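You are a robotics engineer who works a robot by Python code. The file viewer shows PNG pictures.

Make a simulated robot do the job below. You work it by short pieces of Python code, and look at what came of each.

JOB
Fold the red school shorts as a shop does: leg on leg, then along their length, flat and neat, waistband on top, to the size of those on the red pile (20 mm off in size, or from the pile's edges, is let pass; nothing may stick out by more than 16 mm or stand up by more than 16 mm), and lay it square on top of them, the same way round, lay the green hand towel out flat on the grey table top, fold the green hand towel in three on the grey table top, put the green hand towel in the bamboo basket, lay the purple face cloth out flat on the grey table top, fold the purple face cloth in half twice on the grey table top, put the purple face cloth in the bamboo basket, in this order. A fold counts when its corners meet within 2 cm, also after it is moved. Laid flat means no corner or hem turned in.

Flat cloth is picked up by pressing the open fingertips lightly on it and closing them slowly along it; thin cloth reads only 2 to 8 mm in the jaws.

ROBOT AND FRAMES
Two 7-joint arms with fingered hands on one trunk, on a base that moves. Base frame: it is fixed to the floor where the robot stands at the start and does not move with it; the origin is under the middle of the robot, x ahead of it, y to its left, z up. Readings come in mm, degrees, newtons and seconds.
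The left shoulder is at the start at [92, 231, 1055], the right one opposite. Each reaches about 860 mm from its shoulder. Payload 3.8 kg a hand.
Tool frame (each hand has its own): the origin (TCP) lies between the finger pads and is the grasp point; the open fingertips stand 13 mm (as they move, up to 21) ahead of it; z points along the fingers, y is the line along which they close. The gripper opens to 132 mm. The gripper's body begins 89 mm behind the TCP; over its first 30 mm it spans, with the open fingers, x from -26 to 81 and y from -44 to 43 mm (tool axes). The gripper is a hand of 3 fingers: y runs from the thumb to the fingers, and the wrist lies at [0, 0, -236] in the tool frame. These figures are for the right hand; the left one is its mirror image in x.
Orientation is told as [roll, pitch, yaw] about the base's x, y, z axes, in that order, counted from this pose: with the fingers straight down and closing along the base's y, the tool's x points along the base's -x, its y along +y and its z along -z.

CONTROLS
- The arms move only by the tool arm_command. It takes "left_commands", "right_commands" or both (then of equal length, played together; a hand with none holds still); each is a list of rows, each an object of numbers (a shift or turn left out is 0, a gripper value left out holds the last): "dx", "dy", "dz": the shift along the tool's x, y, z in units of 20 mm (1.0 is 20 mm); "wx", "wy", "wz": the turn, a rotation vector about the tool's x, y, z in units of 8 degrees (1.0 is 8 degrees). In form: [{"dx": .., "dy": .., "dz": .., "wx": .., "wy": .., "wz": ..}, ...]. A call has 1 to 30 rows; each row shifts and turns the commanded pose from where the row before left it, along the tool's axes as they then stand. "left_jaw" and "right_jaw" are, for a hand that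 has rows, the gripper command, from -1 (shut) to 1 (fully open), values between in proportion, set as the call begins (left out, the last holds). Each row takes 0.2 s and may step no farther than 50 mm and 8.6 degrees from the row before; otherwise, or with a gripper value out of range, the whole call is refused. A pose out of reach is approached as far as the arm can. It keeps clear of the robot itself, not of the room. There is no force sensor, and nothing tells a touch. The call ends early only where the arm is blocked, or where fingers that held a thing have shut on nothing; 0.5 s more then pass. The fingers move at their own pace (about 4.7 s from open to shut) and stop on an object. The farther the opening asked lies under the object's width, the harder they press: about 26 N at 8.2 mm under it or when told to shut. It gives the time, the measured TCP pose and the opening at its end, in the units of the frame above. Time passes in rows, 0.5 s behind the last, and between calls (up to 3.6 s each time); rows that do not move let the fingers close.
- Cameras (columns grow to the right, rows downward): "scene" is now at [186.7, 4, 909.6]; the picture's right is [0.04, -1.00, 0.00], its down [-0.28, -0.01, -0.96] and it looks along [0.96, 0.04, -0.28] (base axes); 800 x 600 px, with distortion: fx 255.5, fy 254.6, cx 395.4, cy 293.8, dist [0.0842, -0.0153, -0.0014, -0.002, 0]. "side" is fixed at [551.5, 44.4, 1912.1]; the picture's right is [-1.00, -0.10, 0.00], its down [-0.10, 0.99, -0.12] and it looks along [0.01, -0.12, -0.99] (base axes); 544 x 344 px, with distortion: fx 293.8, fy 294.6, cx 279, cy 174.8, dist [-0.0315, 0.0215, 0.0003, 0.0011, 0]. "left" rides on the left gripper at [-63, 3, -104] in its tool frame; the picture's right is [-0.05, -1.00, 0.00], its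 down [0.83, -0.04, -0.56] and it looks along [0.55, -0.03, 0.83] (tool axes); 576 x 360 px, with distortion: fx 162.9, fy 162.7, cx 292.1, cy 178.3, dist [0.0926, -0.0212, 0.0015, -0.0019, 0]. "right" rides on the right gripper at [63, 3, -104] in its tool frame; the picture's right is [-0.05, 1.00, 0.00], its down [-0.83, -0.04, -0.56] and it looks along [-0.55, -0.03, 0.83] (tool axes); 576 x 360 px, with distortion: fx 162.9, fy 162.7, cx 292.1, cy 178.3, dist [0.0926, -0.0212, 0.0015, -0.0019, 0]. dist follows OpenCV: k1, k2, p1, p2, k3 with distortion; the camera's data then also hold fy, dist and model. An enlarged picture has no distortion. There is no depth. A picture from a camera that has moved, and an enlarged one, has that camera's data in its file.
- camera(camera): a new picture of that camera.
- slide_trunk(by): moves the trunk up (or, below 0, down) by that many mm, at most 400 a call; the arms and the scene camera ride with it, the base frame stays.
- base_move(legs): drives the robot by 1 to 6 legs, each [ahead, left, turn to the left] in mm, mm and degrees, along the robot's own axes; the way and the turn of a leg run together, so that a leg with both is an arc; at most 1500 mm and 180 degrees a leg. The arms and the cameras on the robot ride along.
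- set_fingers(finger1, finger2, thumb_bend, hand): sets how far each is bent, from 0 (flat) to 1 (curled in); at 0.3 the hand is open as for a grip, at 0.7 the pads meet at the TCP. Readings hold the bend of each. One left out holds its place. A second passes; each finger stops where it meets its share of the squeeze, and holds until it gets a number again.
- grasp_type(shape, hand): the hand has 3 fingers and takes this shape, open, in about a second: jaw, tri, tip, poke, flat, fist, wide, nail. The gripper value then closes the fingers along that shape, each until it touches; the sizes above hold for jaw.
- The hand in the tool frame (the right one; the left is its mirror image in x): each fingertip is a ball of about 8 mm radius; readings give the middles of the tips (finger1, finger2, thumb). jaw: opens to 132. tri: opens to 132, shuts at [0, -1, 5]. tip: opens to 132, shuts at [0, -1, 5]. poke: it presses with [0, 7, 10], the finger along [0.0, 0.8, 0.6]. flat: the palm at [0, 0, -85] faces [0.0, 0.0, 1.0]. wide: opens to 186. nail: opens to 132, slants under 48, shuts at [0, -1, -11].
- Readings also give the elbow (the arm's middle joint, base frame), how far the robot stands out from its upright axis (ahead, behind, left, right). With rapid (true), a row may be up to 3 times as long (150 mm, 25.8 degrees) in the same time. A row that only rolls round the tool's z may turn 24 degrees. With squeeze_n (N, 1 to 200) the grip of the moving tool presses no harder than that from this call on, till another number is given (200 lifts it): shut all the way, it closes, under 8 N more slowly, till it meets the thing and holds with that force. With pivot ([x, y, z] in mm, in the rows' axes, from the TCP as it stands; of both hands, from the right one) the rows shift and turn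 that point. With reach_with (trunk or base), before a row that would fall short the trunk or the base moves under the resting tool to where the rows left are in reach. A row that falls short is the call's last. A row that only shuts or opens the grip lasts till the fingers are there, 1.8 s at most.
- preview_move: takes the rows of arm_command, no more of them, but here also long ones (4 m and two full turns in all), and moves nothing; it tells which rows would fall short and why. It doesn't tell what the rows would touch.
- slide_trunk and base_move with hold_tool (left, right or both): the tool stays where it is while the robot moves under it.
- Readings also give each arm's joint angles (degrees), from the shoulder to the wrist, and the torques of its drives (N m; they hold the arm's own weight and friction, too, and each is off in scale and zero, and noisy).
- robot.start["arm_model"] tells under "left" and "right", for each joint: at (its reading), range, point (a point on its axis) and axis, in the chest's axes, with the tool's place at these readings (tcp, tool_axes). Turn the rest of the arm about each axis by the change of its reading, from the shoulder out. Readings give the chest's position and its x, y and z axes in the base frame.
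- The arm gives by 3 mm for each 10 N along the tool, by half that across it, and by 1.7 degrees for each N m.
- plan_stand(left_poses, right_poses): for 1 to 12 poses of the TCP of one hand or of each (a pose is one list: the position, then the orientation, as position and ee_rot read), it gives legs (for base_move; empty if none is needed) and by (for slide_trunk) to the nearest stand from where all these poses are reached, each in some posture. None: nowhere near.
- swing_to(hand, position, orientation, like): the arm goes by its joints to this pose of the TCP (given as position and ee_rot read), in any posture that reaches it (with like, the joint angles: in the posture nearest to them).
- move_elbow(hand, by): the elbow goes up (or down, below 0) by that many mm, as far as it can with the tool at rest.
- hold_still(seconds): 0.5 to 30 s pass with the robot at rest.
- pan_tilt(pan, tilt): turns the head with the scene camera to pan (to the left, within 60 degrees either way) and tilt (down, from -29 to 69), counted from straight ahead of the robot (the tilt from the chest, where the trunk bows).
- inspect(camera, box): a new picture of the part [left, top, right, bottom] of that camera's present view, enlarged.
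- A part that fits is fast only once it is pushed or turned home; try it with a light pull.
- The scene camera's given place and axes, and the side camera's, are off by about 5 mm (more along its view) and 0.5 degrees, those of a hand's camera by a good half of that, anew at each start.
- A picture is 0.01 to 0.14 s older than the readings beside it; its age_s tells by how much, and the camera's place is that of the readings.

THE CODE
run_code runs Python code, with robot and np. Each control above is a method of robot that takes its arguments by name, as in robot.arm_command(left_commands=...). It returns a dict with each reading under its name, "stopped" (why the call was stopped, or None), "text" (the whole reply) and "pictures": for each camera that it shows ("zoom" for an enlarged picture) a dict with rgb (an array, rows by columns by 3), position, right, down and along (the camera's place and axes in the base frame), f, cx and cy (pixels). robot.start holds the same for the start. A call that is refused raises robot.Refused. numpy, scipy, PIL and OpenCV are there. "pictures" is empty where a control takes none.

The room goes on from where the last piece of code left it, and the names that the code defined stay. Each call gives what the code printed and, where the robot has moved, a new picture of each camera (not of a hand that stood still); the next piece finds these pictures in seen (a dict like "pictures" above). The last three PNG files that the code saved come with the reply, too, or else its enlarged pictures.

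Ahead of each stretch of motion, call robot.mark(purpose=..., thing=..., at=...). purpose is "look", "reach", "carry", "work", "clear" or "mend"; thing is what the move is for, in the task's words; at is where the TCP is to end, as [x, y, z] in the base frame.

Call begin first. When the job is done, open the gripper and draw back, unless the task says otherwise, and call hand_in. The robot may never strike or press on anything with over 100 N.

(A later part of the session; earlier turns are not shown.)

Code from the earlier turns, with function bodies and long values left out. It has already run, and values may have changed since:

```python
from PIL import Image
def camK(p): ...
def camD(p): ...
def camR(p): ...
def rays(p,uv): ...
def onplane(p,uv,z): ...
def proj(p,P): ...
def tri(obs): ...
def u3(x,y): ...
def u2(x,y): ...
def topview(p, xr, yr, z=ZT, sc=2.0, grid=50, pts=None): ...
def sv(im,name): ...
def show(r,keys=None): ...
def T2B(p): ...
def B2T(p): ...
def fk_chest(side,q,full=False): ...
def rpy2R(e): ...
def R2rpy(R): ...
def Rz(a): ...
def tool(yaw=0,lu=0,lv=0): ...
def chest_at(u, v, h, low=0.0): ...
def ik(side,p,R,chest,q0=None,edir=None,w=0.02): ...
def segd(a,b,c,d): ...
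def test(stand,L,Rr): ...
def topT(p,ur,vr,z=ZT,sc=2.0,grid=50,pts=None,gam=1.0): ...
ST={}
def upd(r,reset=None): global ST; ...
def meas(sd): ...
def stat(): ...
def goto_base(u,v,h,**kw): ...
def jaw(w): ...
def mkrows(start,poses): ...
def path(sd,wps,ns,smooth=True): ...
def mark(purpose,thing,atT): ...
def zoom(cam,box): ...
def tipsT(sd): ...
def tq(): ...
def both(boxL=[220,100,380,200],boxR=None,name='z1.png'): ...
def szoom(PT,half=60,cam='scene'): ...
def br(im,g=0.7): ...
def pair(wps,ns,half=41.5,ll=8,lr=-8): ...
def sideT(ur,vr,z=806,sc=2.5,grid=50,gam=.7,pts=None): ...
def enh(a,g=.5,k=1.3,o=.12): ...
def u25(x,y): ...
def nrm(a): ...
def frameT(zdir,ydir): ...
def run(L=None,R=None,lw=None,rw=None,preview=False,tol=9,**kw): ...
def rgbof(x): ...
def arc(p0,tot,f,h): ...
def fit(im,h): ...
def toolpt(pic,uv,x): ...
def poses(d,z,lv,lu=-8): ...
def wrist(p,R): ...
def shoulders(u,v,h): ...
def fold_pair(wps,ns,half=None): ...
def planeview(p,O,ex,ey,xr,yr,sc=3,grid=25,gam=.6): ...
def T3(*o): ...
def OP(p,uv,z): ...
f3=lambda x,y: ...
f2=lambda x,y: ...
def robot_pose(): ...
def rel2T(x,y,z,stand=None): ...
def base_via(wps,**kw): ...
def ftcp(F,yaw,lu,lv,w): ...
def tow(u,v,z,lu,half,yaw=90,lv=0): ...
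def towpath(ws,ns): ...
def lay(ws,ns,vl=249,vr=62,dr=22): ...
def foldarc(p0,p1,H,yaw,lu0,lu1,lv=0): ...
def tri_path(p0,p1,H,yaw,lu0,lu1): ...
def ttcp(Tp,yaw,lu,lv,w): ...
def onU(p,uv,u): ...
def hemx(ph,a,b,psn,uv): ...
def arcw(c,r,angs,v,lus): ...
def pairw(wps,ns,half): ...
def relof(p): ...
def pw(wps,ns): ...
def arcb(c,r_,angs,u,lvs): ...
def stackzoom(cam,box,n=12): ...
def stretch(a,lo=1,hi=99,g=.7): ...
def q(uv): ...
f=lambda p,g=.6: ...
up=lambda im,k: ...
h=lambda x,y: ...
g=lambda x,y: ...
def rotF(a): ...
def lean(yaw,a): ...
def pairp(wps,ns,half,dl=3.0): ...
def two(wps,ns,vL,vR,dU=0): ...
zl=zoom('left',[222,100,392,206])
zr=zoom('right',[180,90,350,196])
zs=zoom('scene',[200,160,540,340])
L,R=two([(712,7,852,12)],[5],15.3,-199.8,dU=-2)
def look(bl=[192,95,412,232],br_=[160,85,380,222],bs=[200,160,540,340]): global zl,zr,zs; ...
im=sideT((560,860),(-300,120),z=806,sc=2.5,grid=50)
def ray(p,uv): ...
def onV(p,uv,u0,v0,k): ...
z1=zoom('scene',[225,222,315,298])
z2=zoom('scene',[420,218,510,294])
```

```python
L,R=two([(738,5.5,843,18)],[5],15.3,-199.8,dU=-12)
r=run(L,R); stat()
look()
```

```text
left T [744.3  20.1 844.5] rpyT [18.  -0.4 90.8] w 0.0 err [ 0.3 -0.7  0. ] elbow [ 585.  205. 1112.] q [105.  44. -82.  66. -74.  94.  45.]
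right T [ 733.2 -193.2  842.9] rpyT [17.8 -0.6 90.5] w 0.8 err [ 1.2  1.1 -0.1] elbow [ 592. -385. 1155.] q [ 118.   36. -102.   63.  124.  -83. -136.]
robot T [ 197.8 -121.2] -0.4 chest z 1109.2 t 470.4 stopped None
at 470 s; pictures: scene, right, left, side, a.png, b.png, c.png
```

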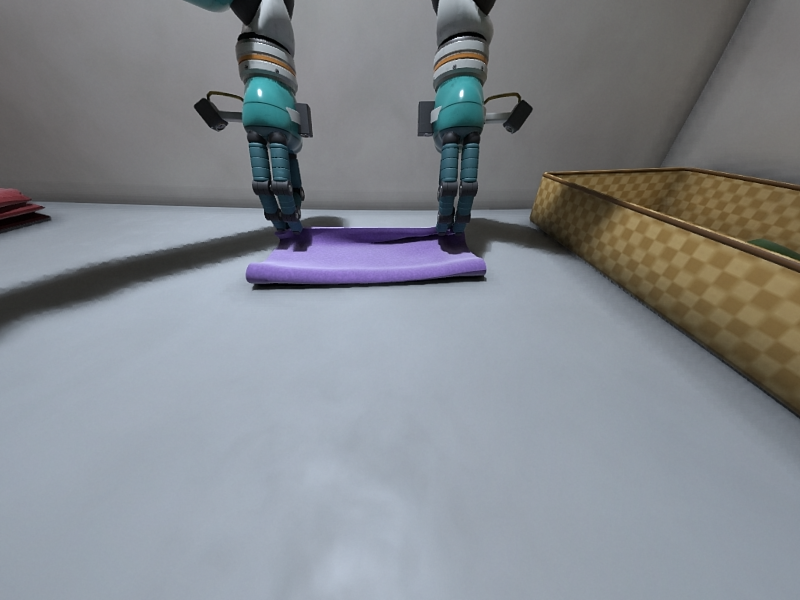

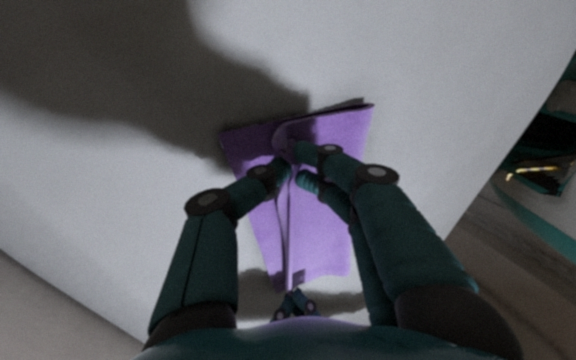

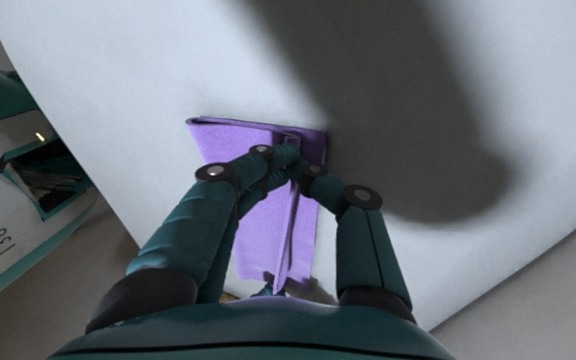

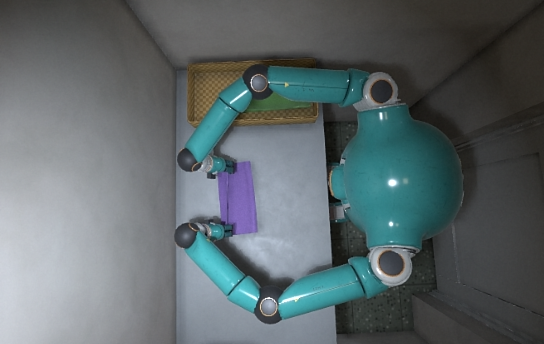

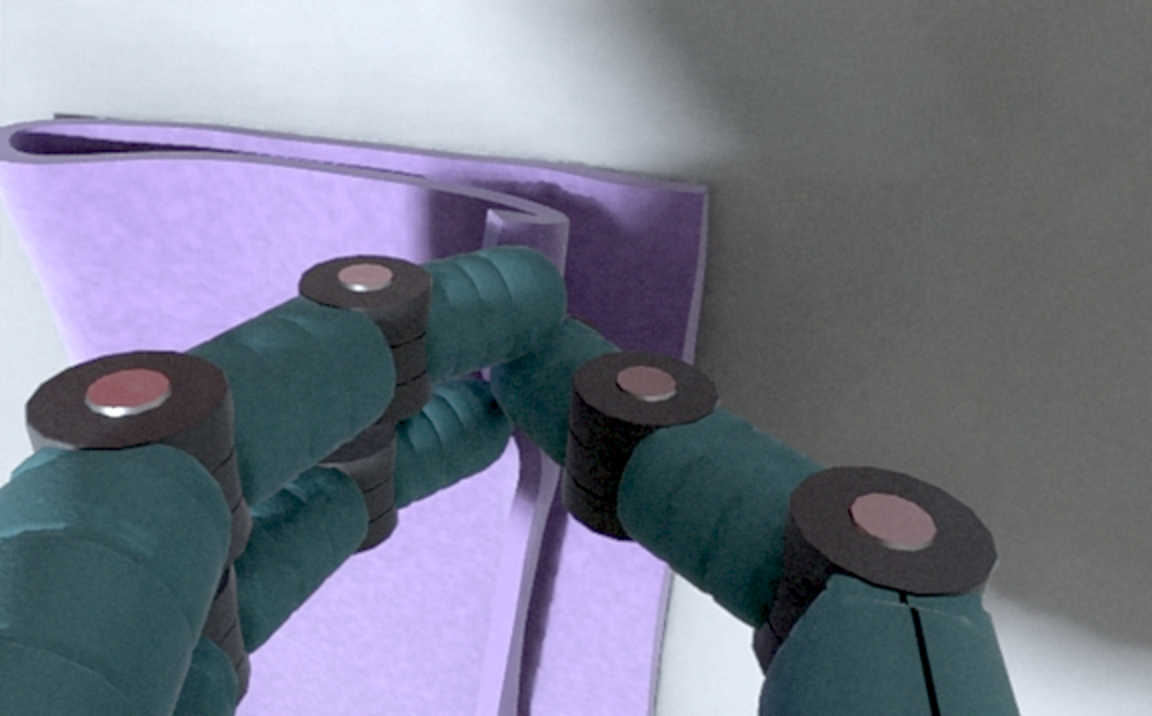

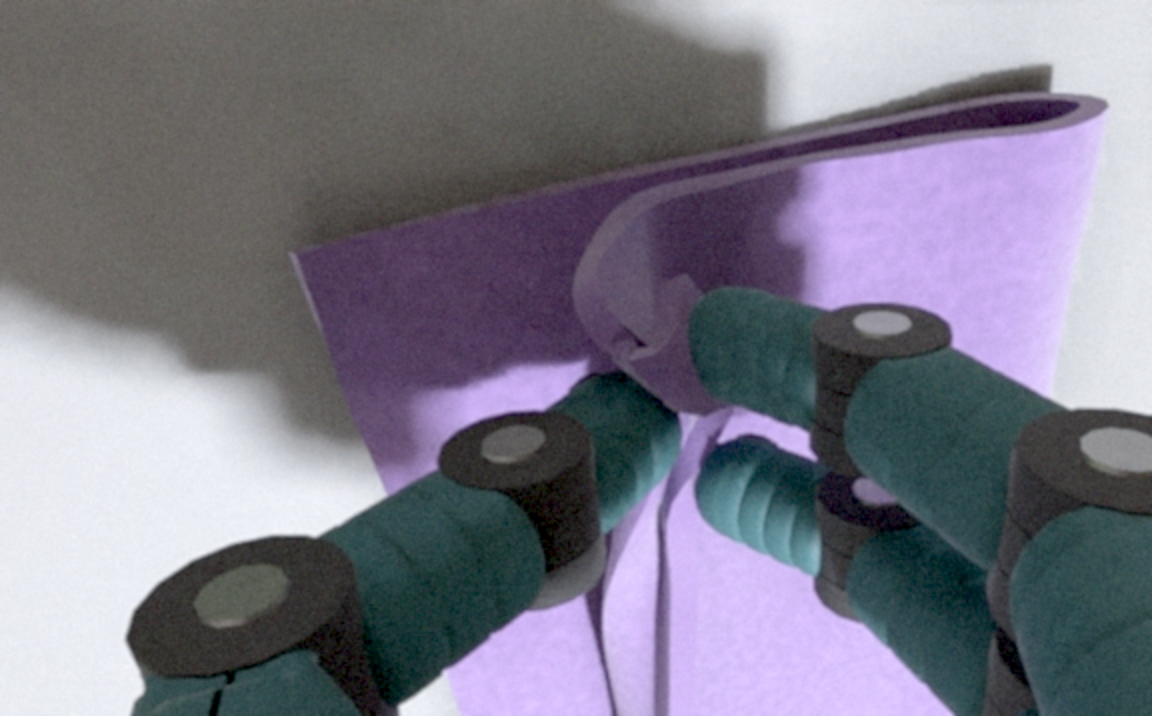

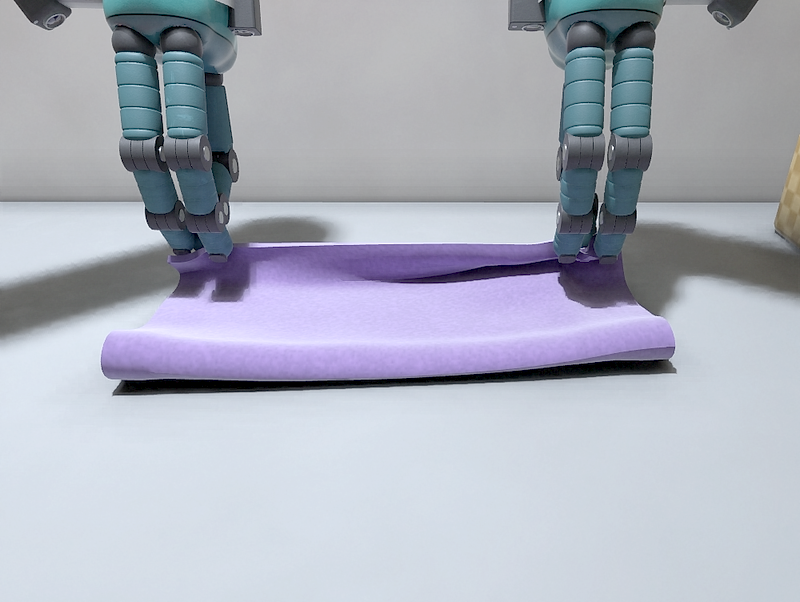

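```python
zl0=zl
zl=zoom('left',[170,95,390,232])
sv(np.array(Image.fromarray(f(zl)).resize((1152,int(zl['rgb'].shape[0]*2)),Image.BICUBIC)),'b.png')
print('L far',OP(zl0,(708/2,190/2),804))
print('R far',OP(zr,(293/2,254/2),804),'roll',OP(zr,(1108/2,107/2),815))
print('L hem3',T3((zl0,(490/2,210/2)),(zs,(167,257))))
print('L roll3',T3((zl0,(-12/2,143/2)),(zs,(102,360))))
print('R roll3',T3((zr,(1108/2,107/2)),(zs,(675,343))))
im=sideT((560,860),(-300,120),z=812,sc=2.5,grid=50); sv(im,'a.png')
```

```text
L far [[761.4  40.9 804. ]]
R far [[ 780.7 -215.   804. ]] roll [[ 647.4 -224.7  815. ]]
L hem3 (array([732.,  42., 829.]), [1.7, 1.7])
L roll3 (array([630.,  34., 819.]), [1.7, 1.7])
R roll3 (array([ 649., -226.,  817.]), [0.4, 0.4])
at 470 s; pictures: b.png, a.png
```

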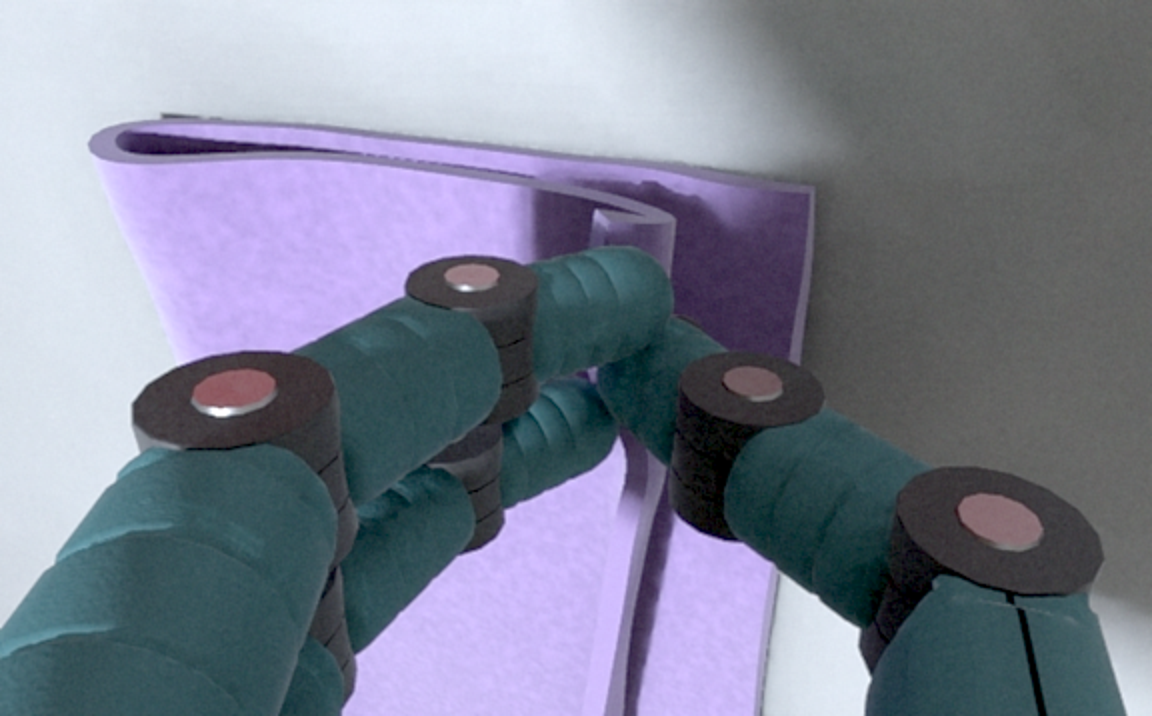

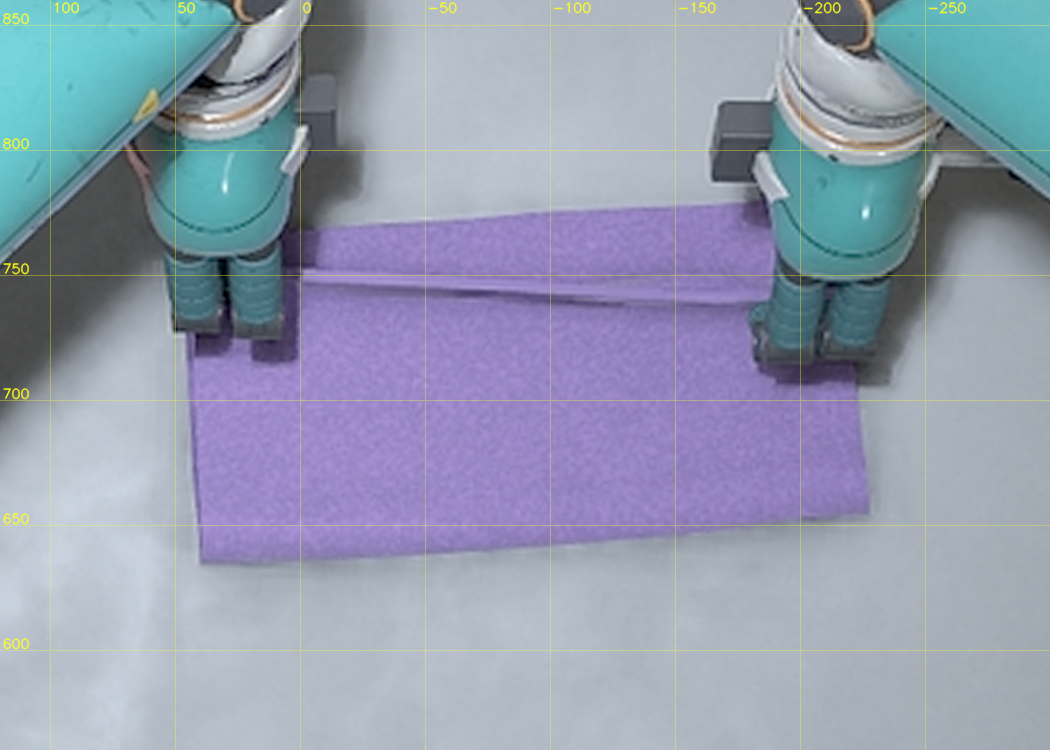

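```python
mark('clear','purple face cloth',(785,-87,880))
L=path('left',[((758,20.5,846),tool(91,17,0)),((782,21,866),tool(91,10,0))],[7,4])
R=path('right',[((756,-193.5,845),tool(90.5,17,0)),((788,-192,864),tool(90.5,10,0))],[7,4])
r=run(L,R,lw=42,rw=42); stat()
look(bl=[130,85,400,253],br_=[190,85,460,253])
```

```text
left T [782.9  20.1 866.5] rpyT [10.2 -0.3 90.9] w 42.2 err [ 0.9 -0.9  0.5] elbow [ 586.  197. 1128.] q [108.  44. -81.  63. -78.  91.  43.]
right T [ 789.5 -191.2  862.5] rpyT [10.2 -0.2 90.6] w 42.2 err [ 1.5  0.8 -1.5] elbow [ 593. -360. 1159.] q [ 118.   31. -102.   52.  120.  -83. -141.]
robot T [ 197.7 -121.2] -0.4 chest z 1112.0 t 473.0 stopped None
at 473 s; pictures: scene, right, left, side, a.png, b.png, c.png
```

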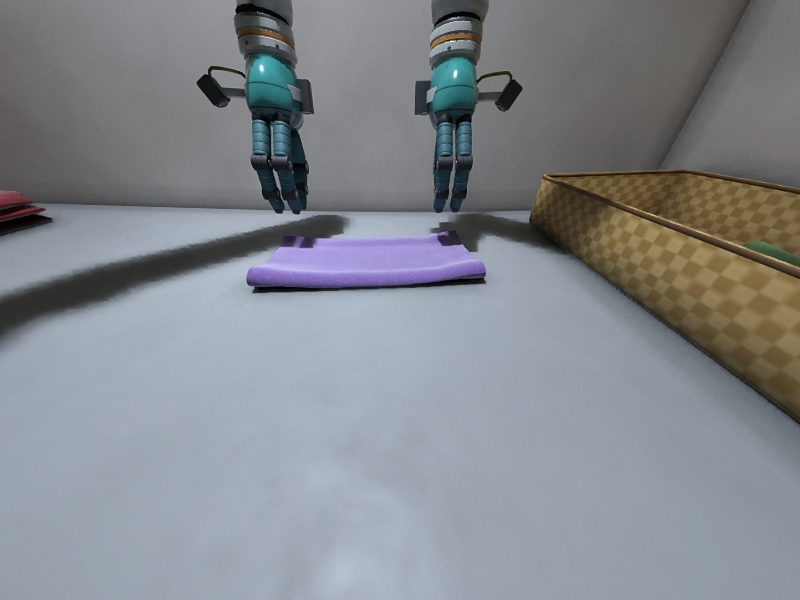

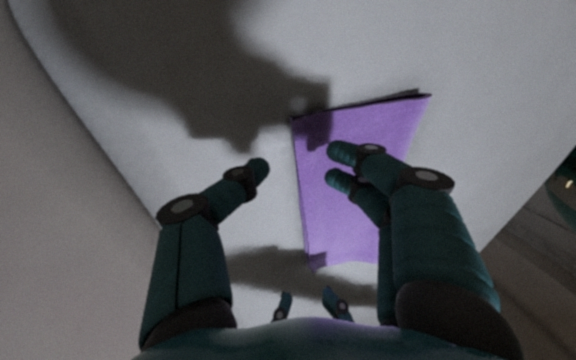

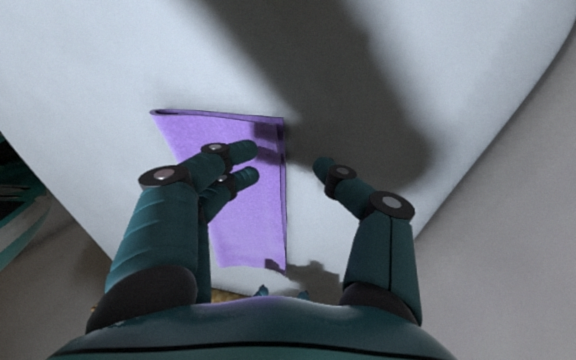

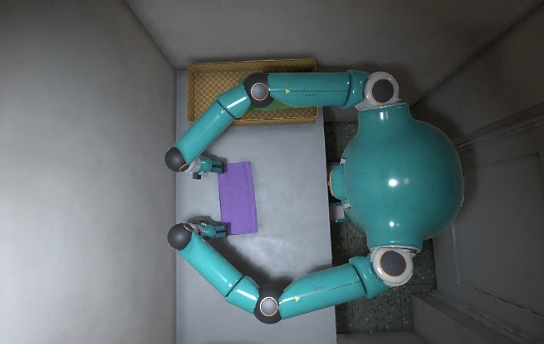

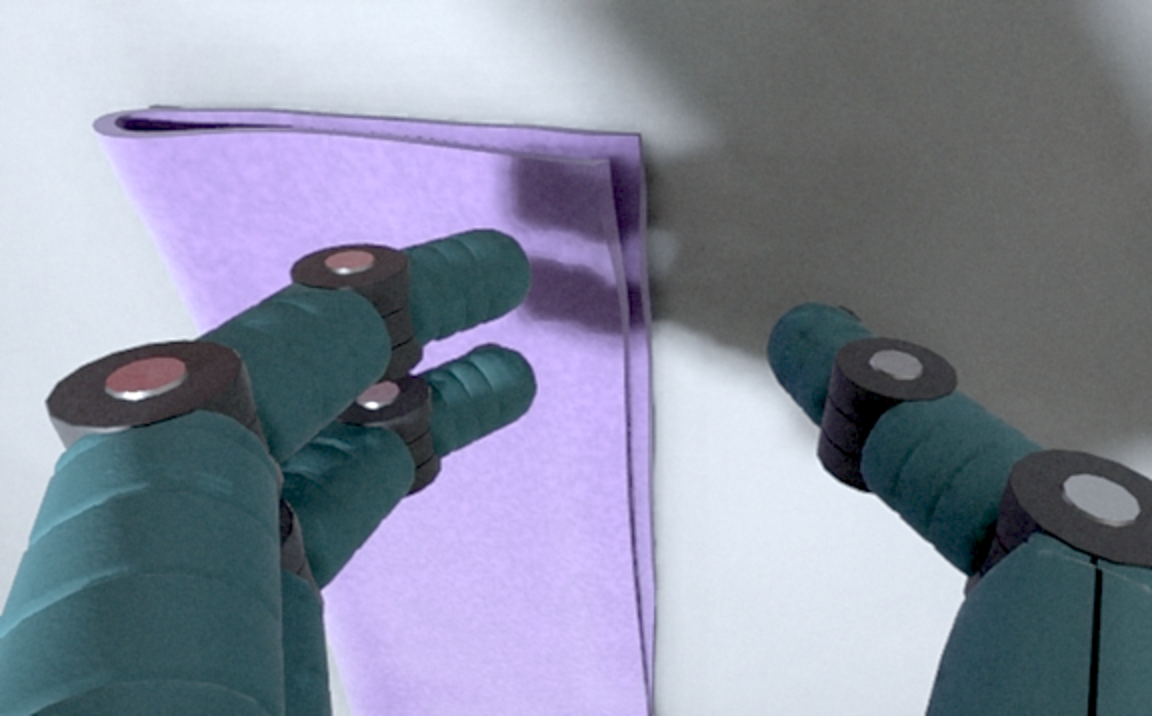

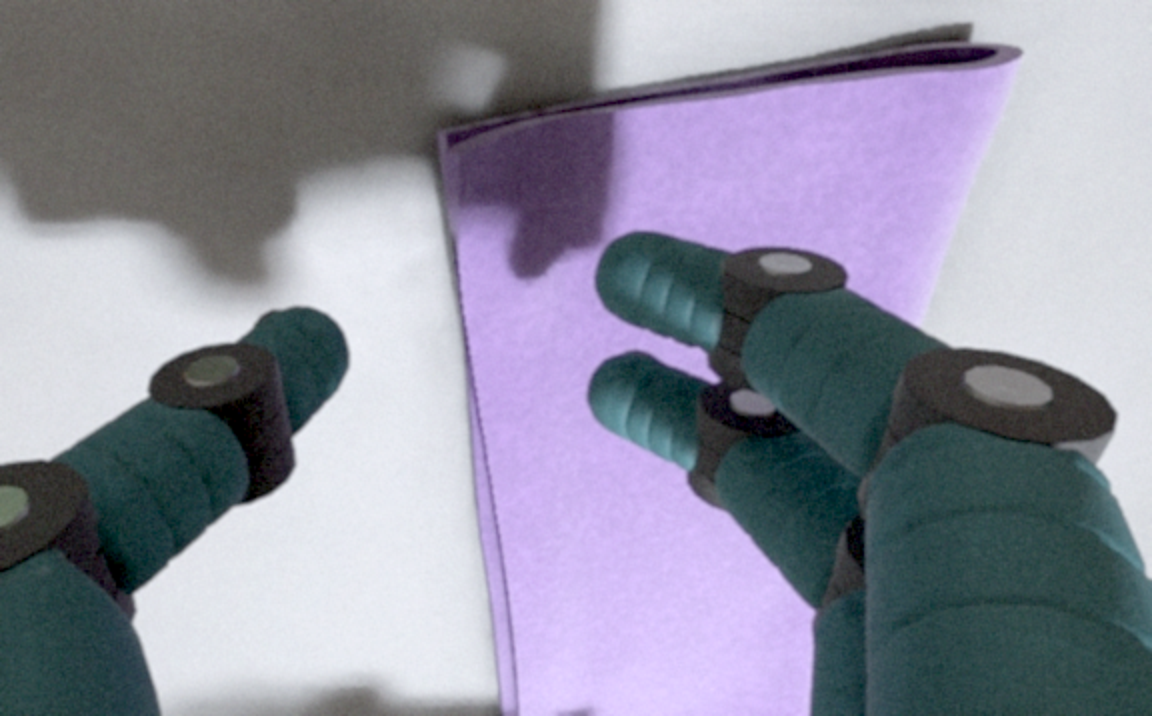

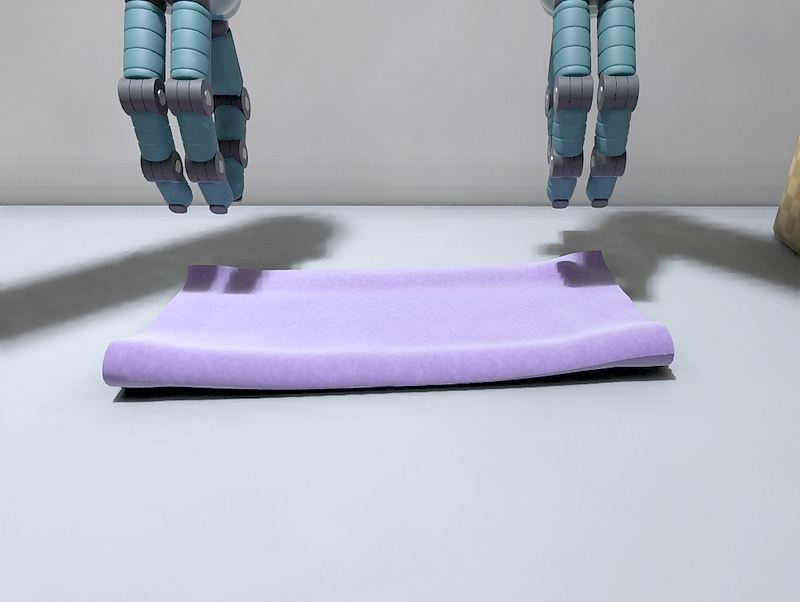

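```python
print('L bottom',OP(zl,(640/2,134/2),804),'top',T3((zl,(609/2,160/2)),(zs,(189,265))))
print('R bottom',OP(zr,(438/2,133/2),804),'top',T3((zr,(447/2,149/2)),(zs,(601,251))))
print('L roll3',T3((zl,(94/2,127/2)),(zs,(103,367))))
print('R roll3',T3((zr,(1022/2,52/2)),(zs,(674,349))))
im=sideT((580,830),(-280,100),z=810,sc=3,grid=50); sv(im,'a.png')
z1=zoom('left',[255,100,315,138]); z2=zoom('right',[270,100,330,138])
sv(np.hstack([f(z1),f(z2)]),'b.png')
z3=zoom('scene',[230,215,330,295]); z4=zoom('scene',[410,215,510,295])
sv(np.hstack([f(z3),f(z4)]),'c.png')
```

```text
L bottom [[761.9  42.5 804. ]] top (array([757.,  41., 817.]), [1.8, 1.8])
R bottom [[ 779.7 -215.1  804. ]] top (array([ 780., -216.,  817.]), [1.0, 1.0])
L roll3 (array([630.,  35., 819.]), [1.9, 1.9])
R roll3 (array([ 649., -225.,  817.]), [0.5, 0.5])
at 473 s; pictures: a.png, b.png, c.png
```

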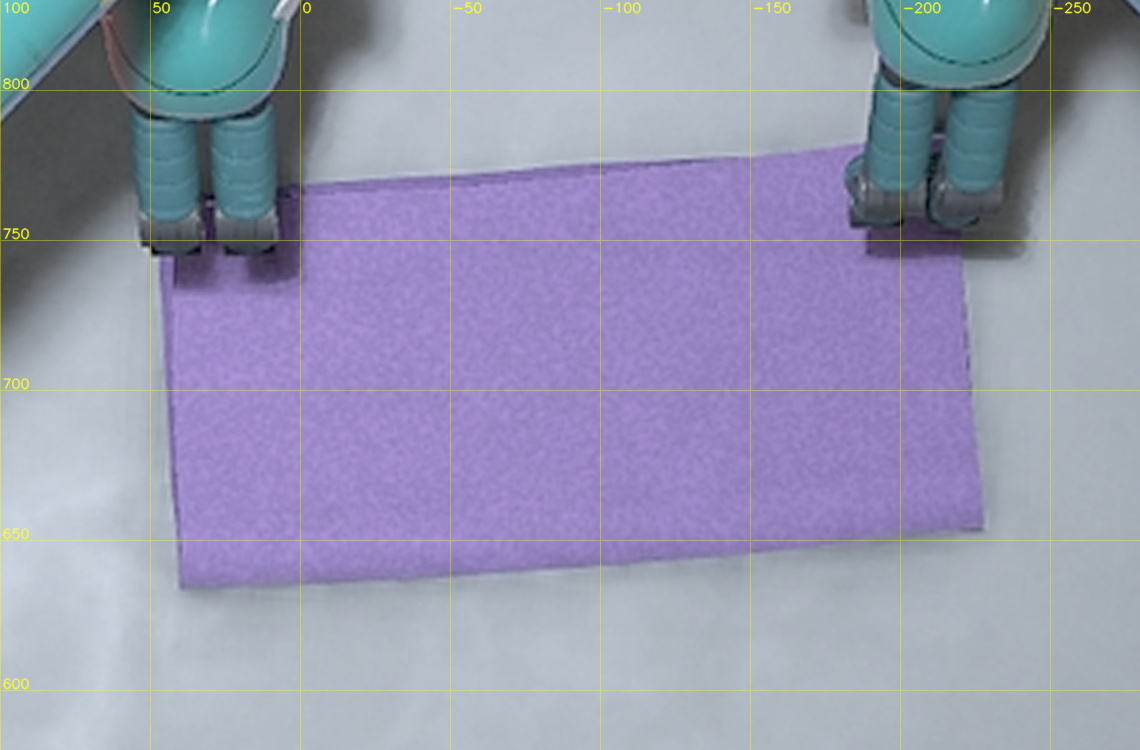

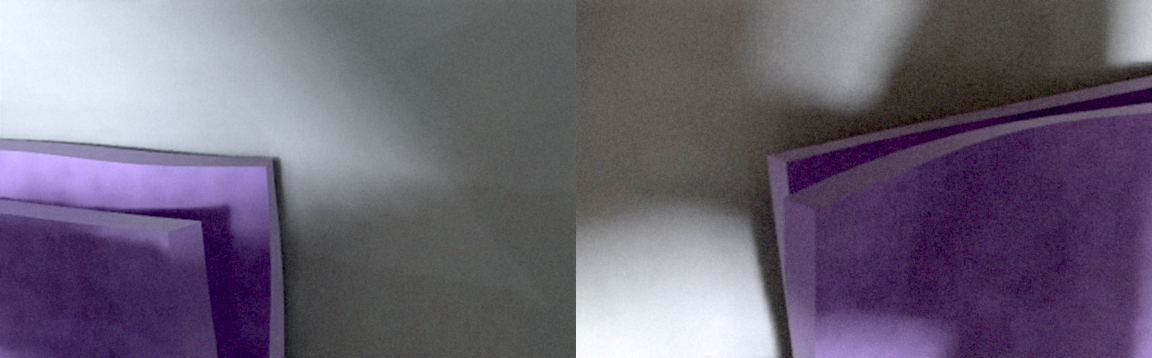

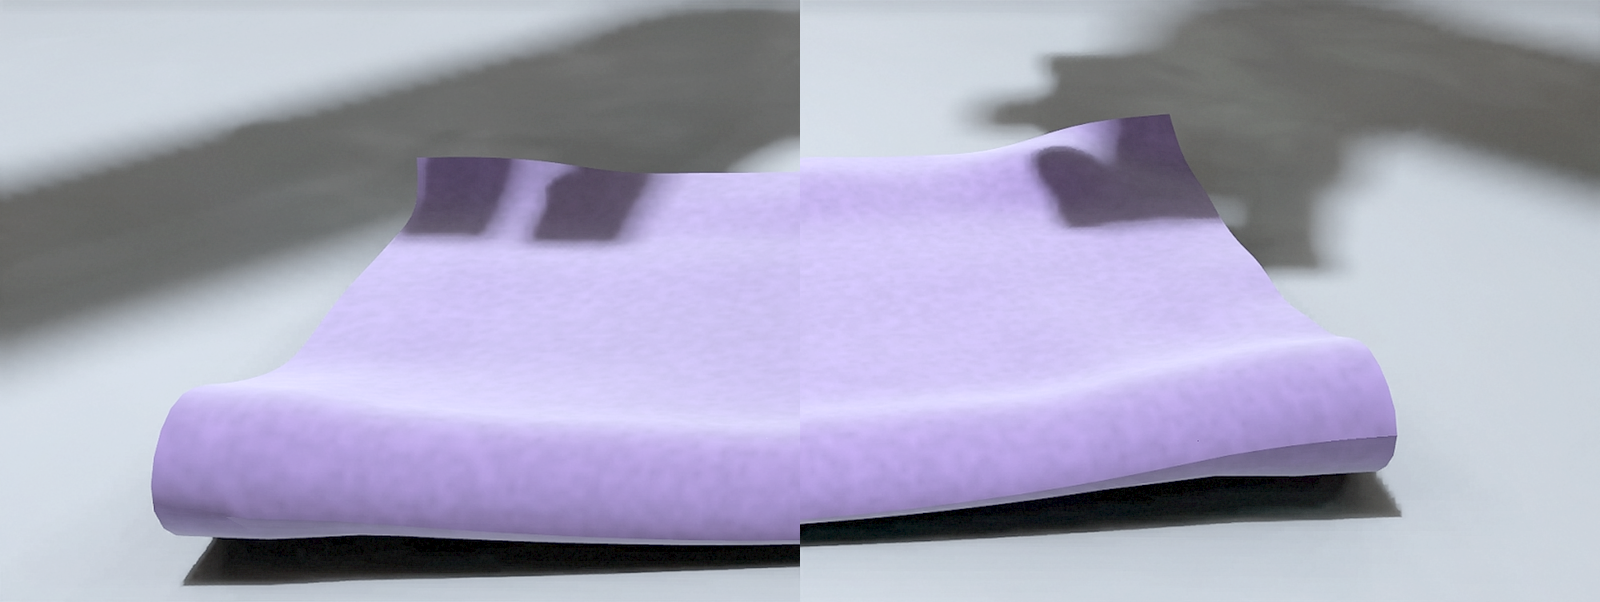

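```python
print(np.array(ST['right_fingertips']))
L=path('left',[((760,215,893),tool(91,0,0))],[12])
R=path('right',[((750,-199,858),lean(45,2)),((723,-205,834),lean(4.4,9))],[6,6])
run(L,R,preview=True)
```

```text
[[ 11.5  27.2   4.6]
 [-12.2  28.6   5.3]
 [  0.3 -29.4   3.6]]
left_commands 12 rows, max step 16 mm 0.8 deg
right_commands 12 rows, max step 7 mm 7.7 deg
every row is in reach
left fingertips at the last pose, as now bent (base frame): [[693.0, 326.0, 888.0], [696.0, 302.0, 888.0], [753.0, 323.0, 889.0]]
right fingertips at the last pose, as now bent (base frame): [[728.0, -76.0, 833.0], [751.0, -70.0, 833.0], [752.0, -130.0, 824.0]]
at 473 s; pictures: scene, side
```

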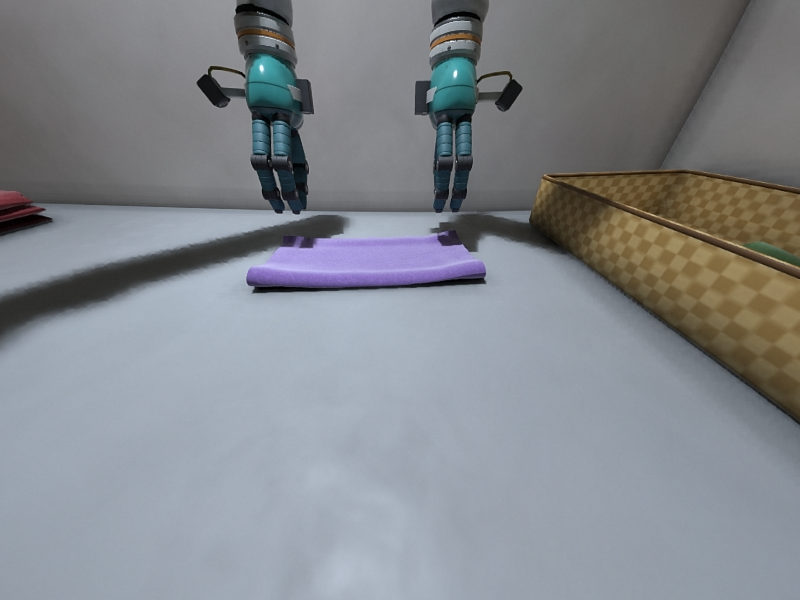

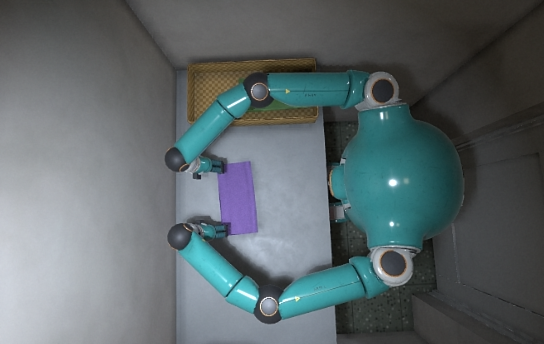

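```python
mark('reach','purple face cloth',(723,-205,820))
r=run(L,R,rw=39,lw=90); stat()
print(tipsT('right'))
zr=zoom('right',[150,70,420,238]); 
sv(np.array(Image.fromarray(f(zr)).resize((1152,int(zr['rgb'].shape[0]*2)),Image.BICUBIC)),'b.png')
zs=zoom('scene',[390,200,510,290]); sv(f(zs),'c.png')
zl=zoom('left',[200,150,400,275]); sv(f(zl),'a.png')
```

```text
left T [759.7 214.4 893.7] rpyT [ 0.4  0.  91. ] w 88.6 err [-0.3 -0.6  0.7] elbow [ 495.  348. 1161.] q [102.  75. -80.  84. -81.  84.  33.]
right T [ 724.  -204.4  833.5] rpyT [9.3 0.2 4.3] w 39.8 err [ 1.   0.6 -0.5] elbow [ 567. -441. 1222.] q [ 127.   48. -118.   92.  121.  -49.  -42.]
robot T [ 197.7 -121.2] -0.4 chest z 1113.3 t 475.8 stopped None
[[ 710.5 -177.7  833.4]
 [ 734.6 -176.5  833.1]
 [ 726.5 -232.8  825.6]]
at 476 s; pictures: scene, right, left, side, b.png, c.png, a.png
```

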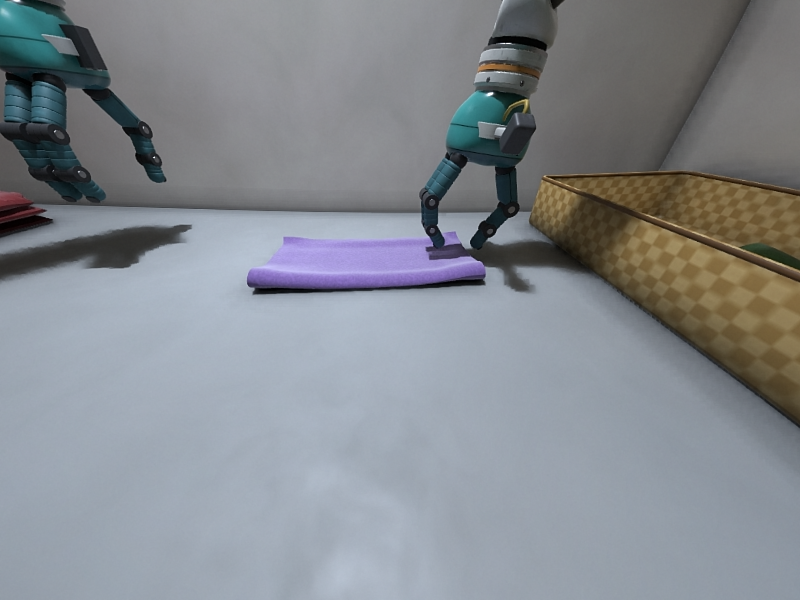

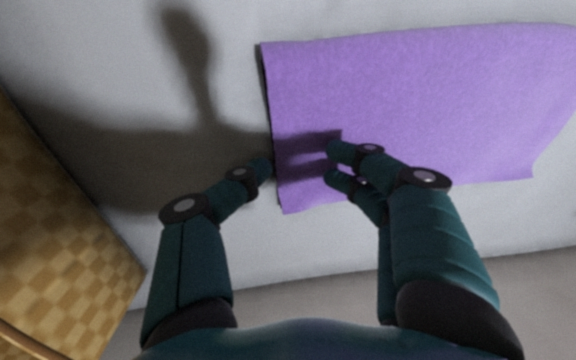

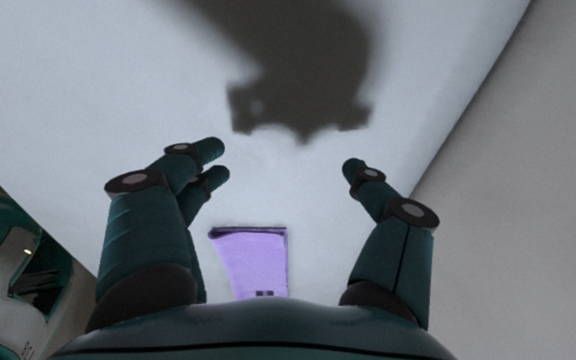

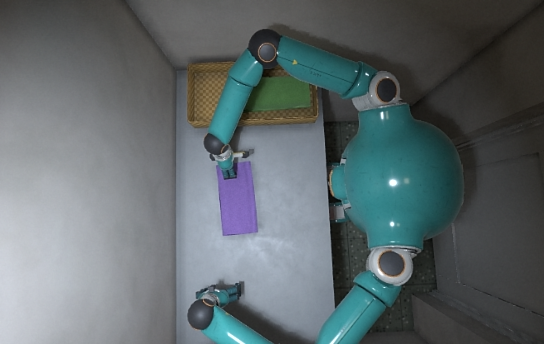

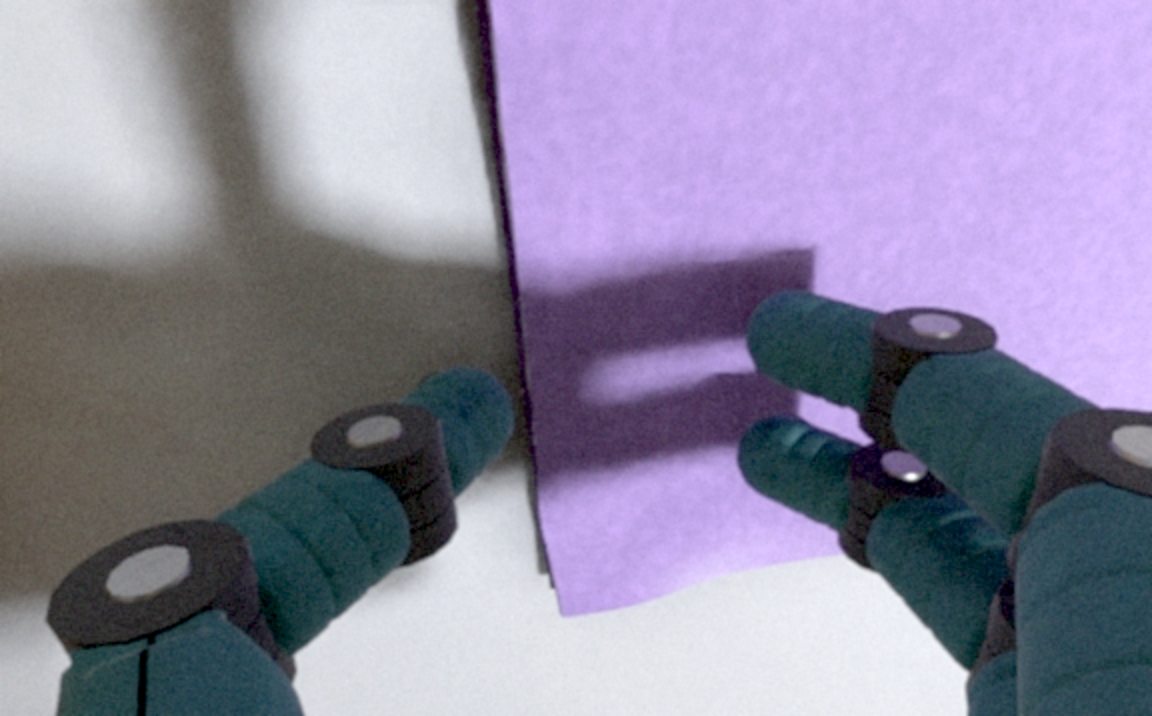

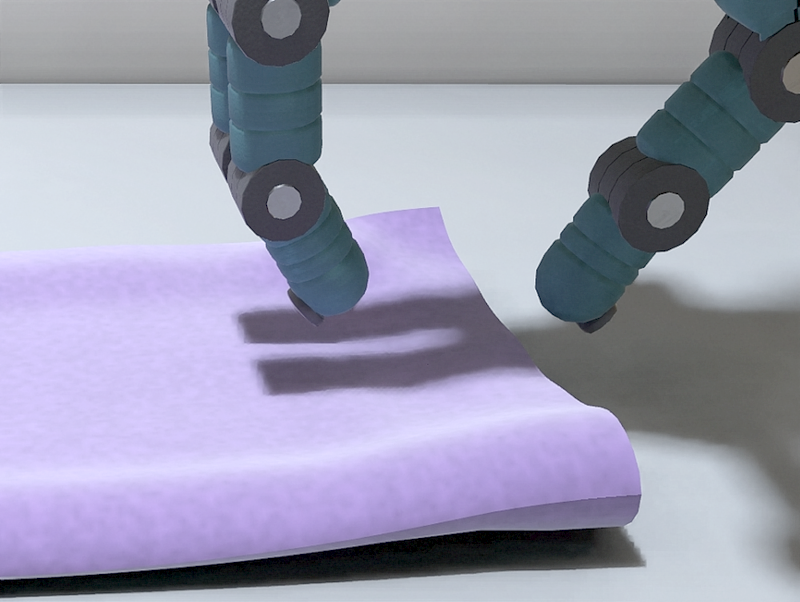

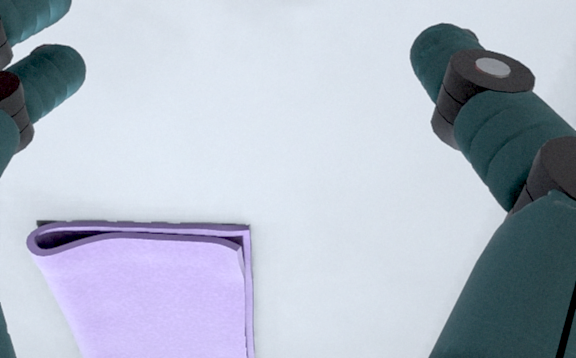

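```python
for uv in [(484,30),(520,350),(530,420),(553,587),(561,615)]:
    print(uv,OP(zr,(uv[0]/2,uv[1]/2),807),OP(zr,(uv[0]/2,uv[1]/2),812))
print(T3((zr,(561/2,615/2)),(zs,(440,207))))
im=sideT((580,830),(-280,100),z=810,sc=3,grid=50); sv(im,'a.png')
```

```text
(484, 30) [[ 667.1 -220.2  807. ]] [[ 666.9 -220.3  812. ]]
(520, 350) [[ 721.2 -216.7  807. ]] [[ 718.9 -216.9  812. ]]
(530, 420) [[ 737.1 -215.2  807. ]] [[ 734.3 -215.5  812. ]]
(553, 587) [[ 784.8 -211.   807. ]] [[ 780.2 -211.5  812. ]]
(561, 615) [[ 794.7 -209.1  807. ]] [[ 789.6 -209.7  812. ]]
(array([ 778., -214.,  820.]), [3.5, 3.5])
at 476 s; pictures: a.png
```

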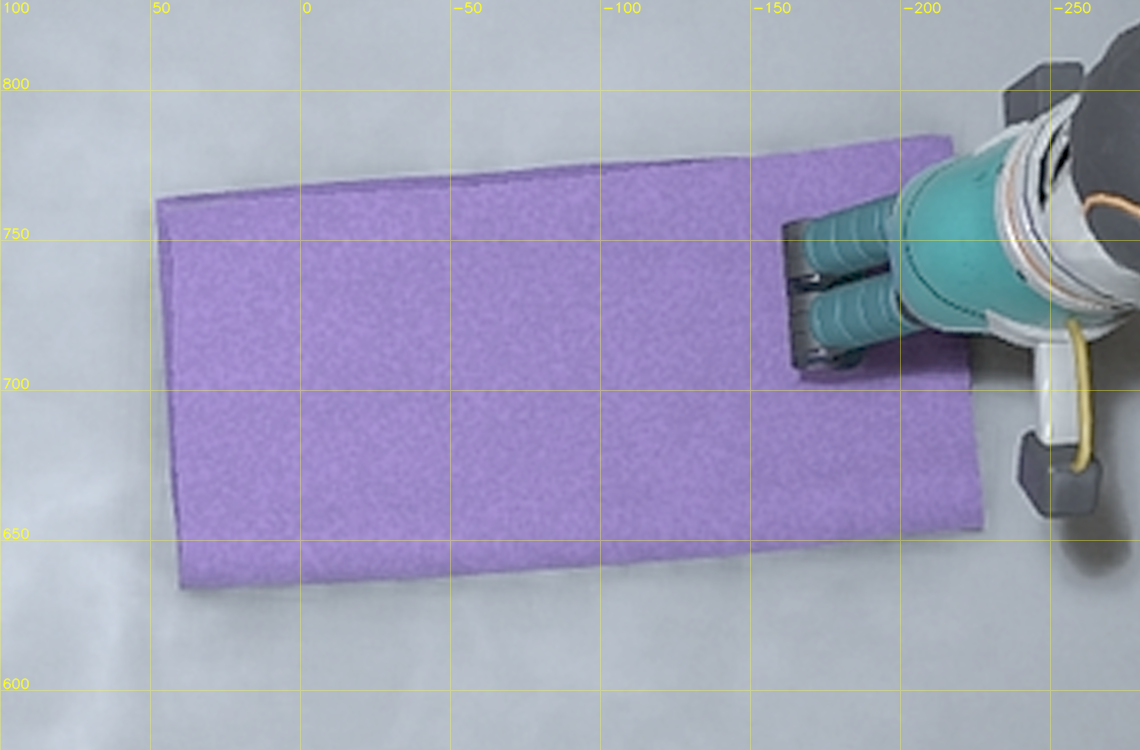

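```python
R=path('right',[((723,-202,820.5),lean(4.4,9))],[3])
r=run(None,R); stat()
print(tipsT('right'))
zs=zoom('scene',[400,205,510,288]); sv(f(zs),'c.png')
zr=zoom('right',[190,100,400,230]); sv(f(zr),'b.png')
```

```text
left T [760.1 214.1 893.9] rpyT [ 0.3  0.  91. ] w 88.6 err [ 0.1 -0.9  0.9] elbow [ 495.  348. 1161.] q [102.  75. -80.  84. -81.  84.  33.]
right T [ 724.1 -201.   820. ] rpyT [9.3 0.3 4.4] w 39.8 err [ 1.1  1.  -0.5] elbow [ 571. -437. 1213.] q [ 126.   47. -118.   91.  120.  -48.  -41.]
robot T [ 197.7 -121.2] -0.4 chest z 1113.3 t 476.7 stopped None
[[ 710.5 -174.4  819.9]
 [ 734.7 -173.1  819.6]
 [ 726.6 -229.5  812.1]]
at 477 s; pictures: scene, right, side, c.png, b.png
```

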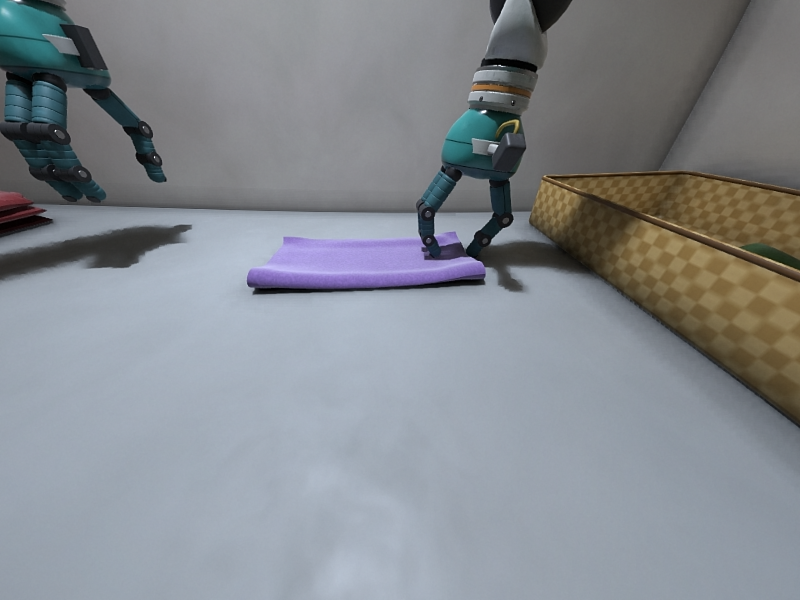

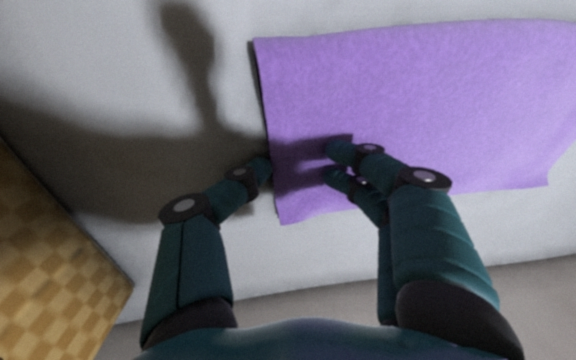

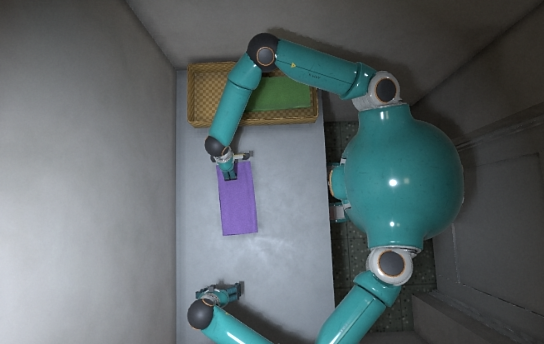

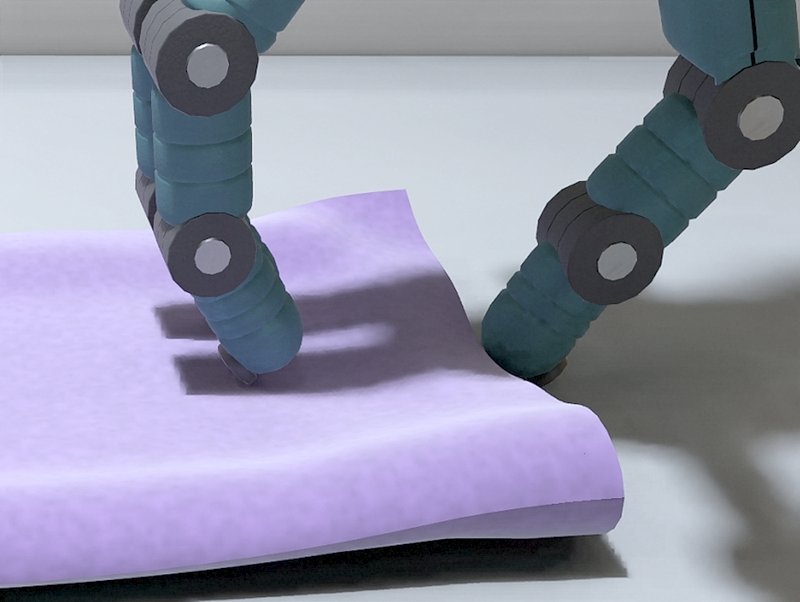

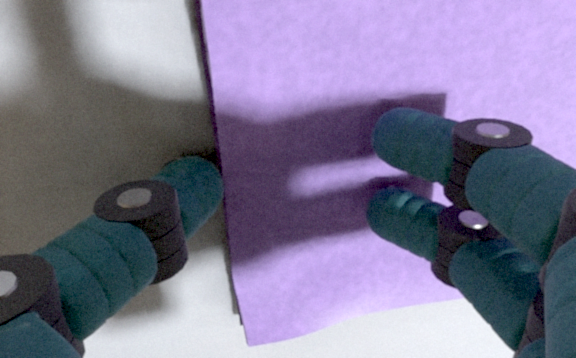

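```python
R=path('right',[((723,-201,819.2),lean(4.4,9.5)),((722,-189,817.8),lean(4.4,16))],[1,7])
r=run(None,R,rw=1); stat()
print(tipsT('right'))
zs=zoom('scene',[390,205,500,288]); sv(f(zs),'c.png')
zr=zoom('right',[190,100,400,230]); sv(np.array(Image.fromarray(f(zr)).resize((1152,int(zr['rgb'].shape[0]*2)),Image.BICUBIC)),'b.png')
```

```text
left T [759.4 214.2 893.9] rpyT [ 0.3  0.  91. ] w 88.6 err [-0.6 -0.8  0.9] elbow [ 495.  348. 1160.] q [103.  75. -80.  85. -81.  84.  33.]
right T [ 723.3 -187.2  820.3] rpyT [15.9 -0.2  4.5] w 4.2 err [1.3 1.8 2.5] elbow [ 570. -452. 1203.] q [ 123.   49. -116.   92.  122.  -44.  -45.]
robot T [ 197.7 -121.2] -0.4 chest z 1112.1 t 478.8 stopped None
[[ 710.  -178.4  815.6]
 [ 734.5 -175.5  816.9]
 [ 725.1 -201.2  811.2]]
at 479 s; pictures: scene, right, side, c.png, b.png
```

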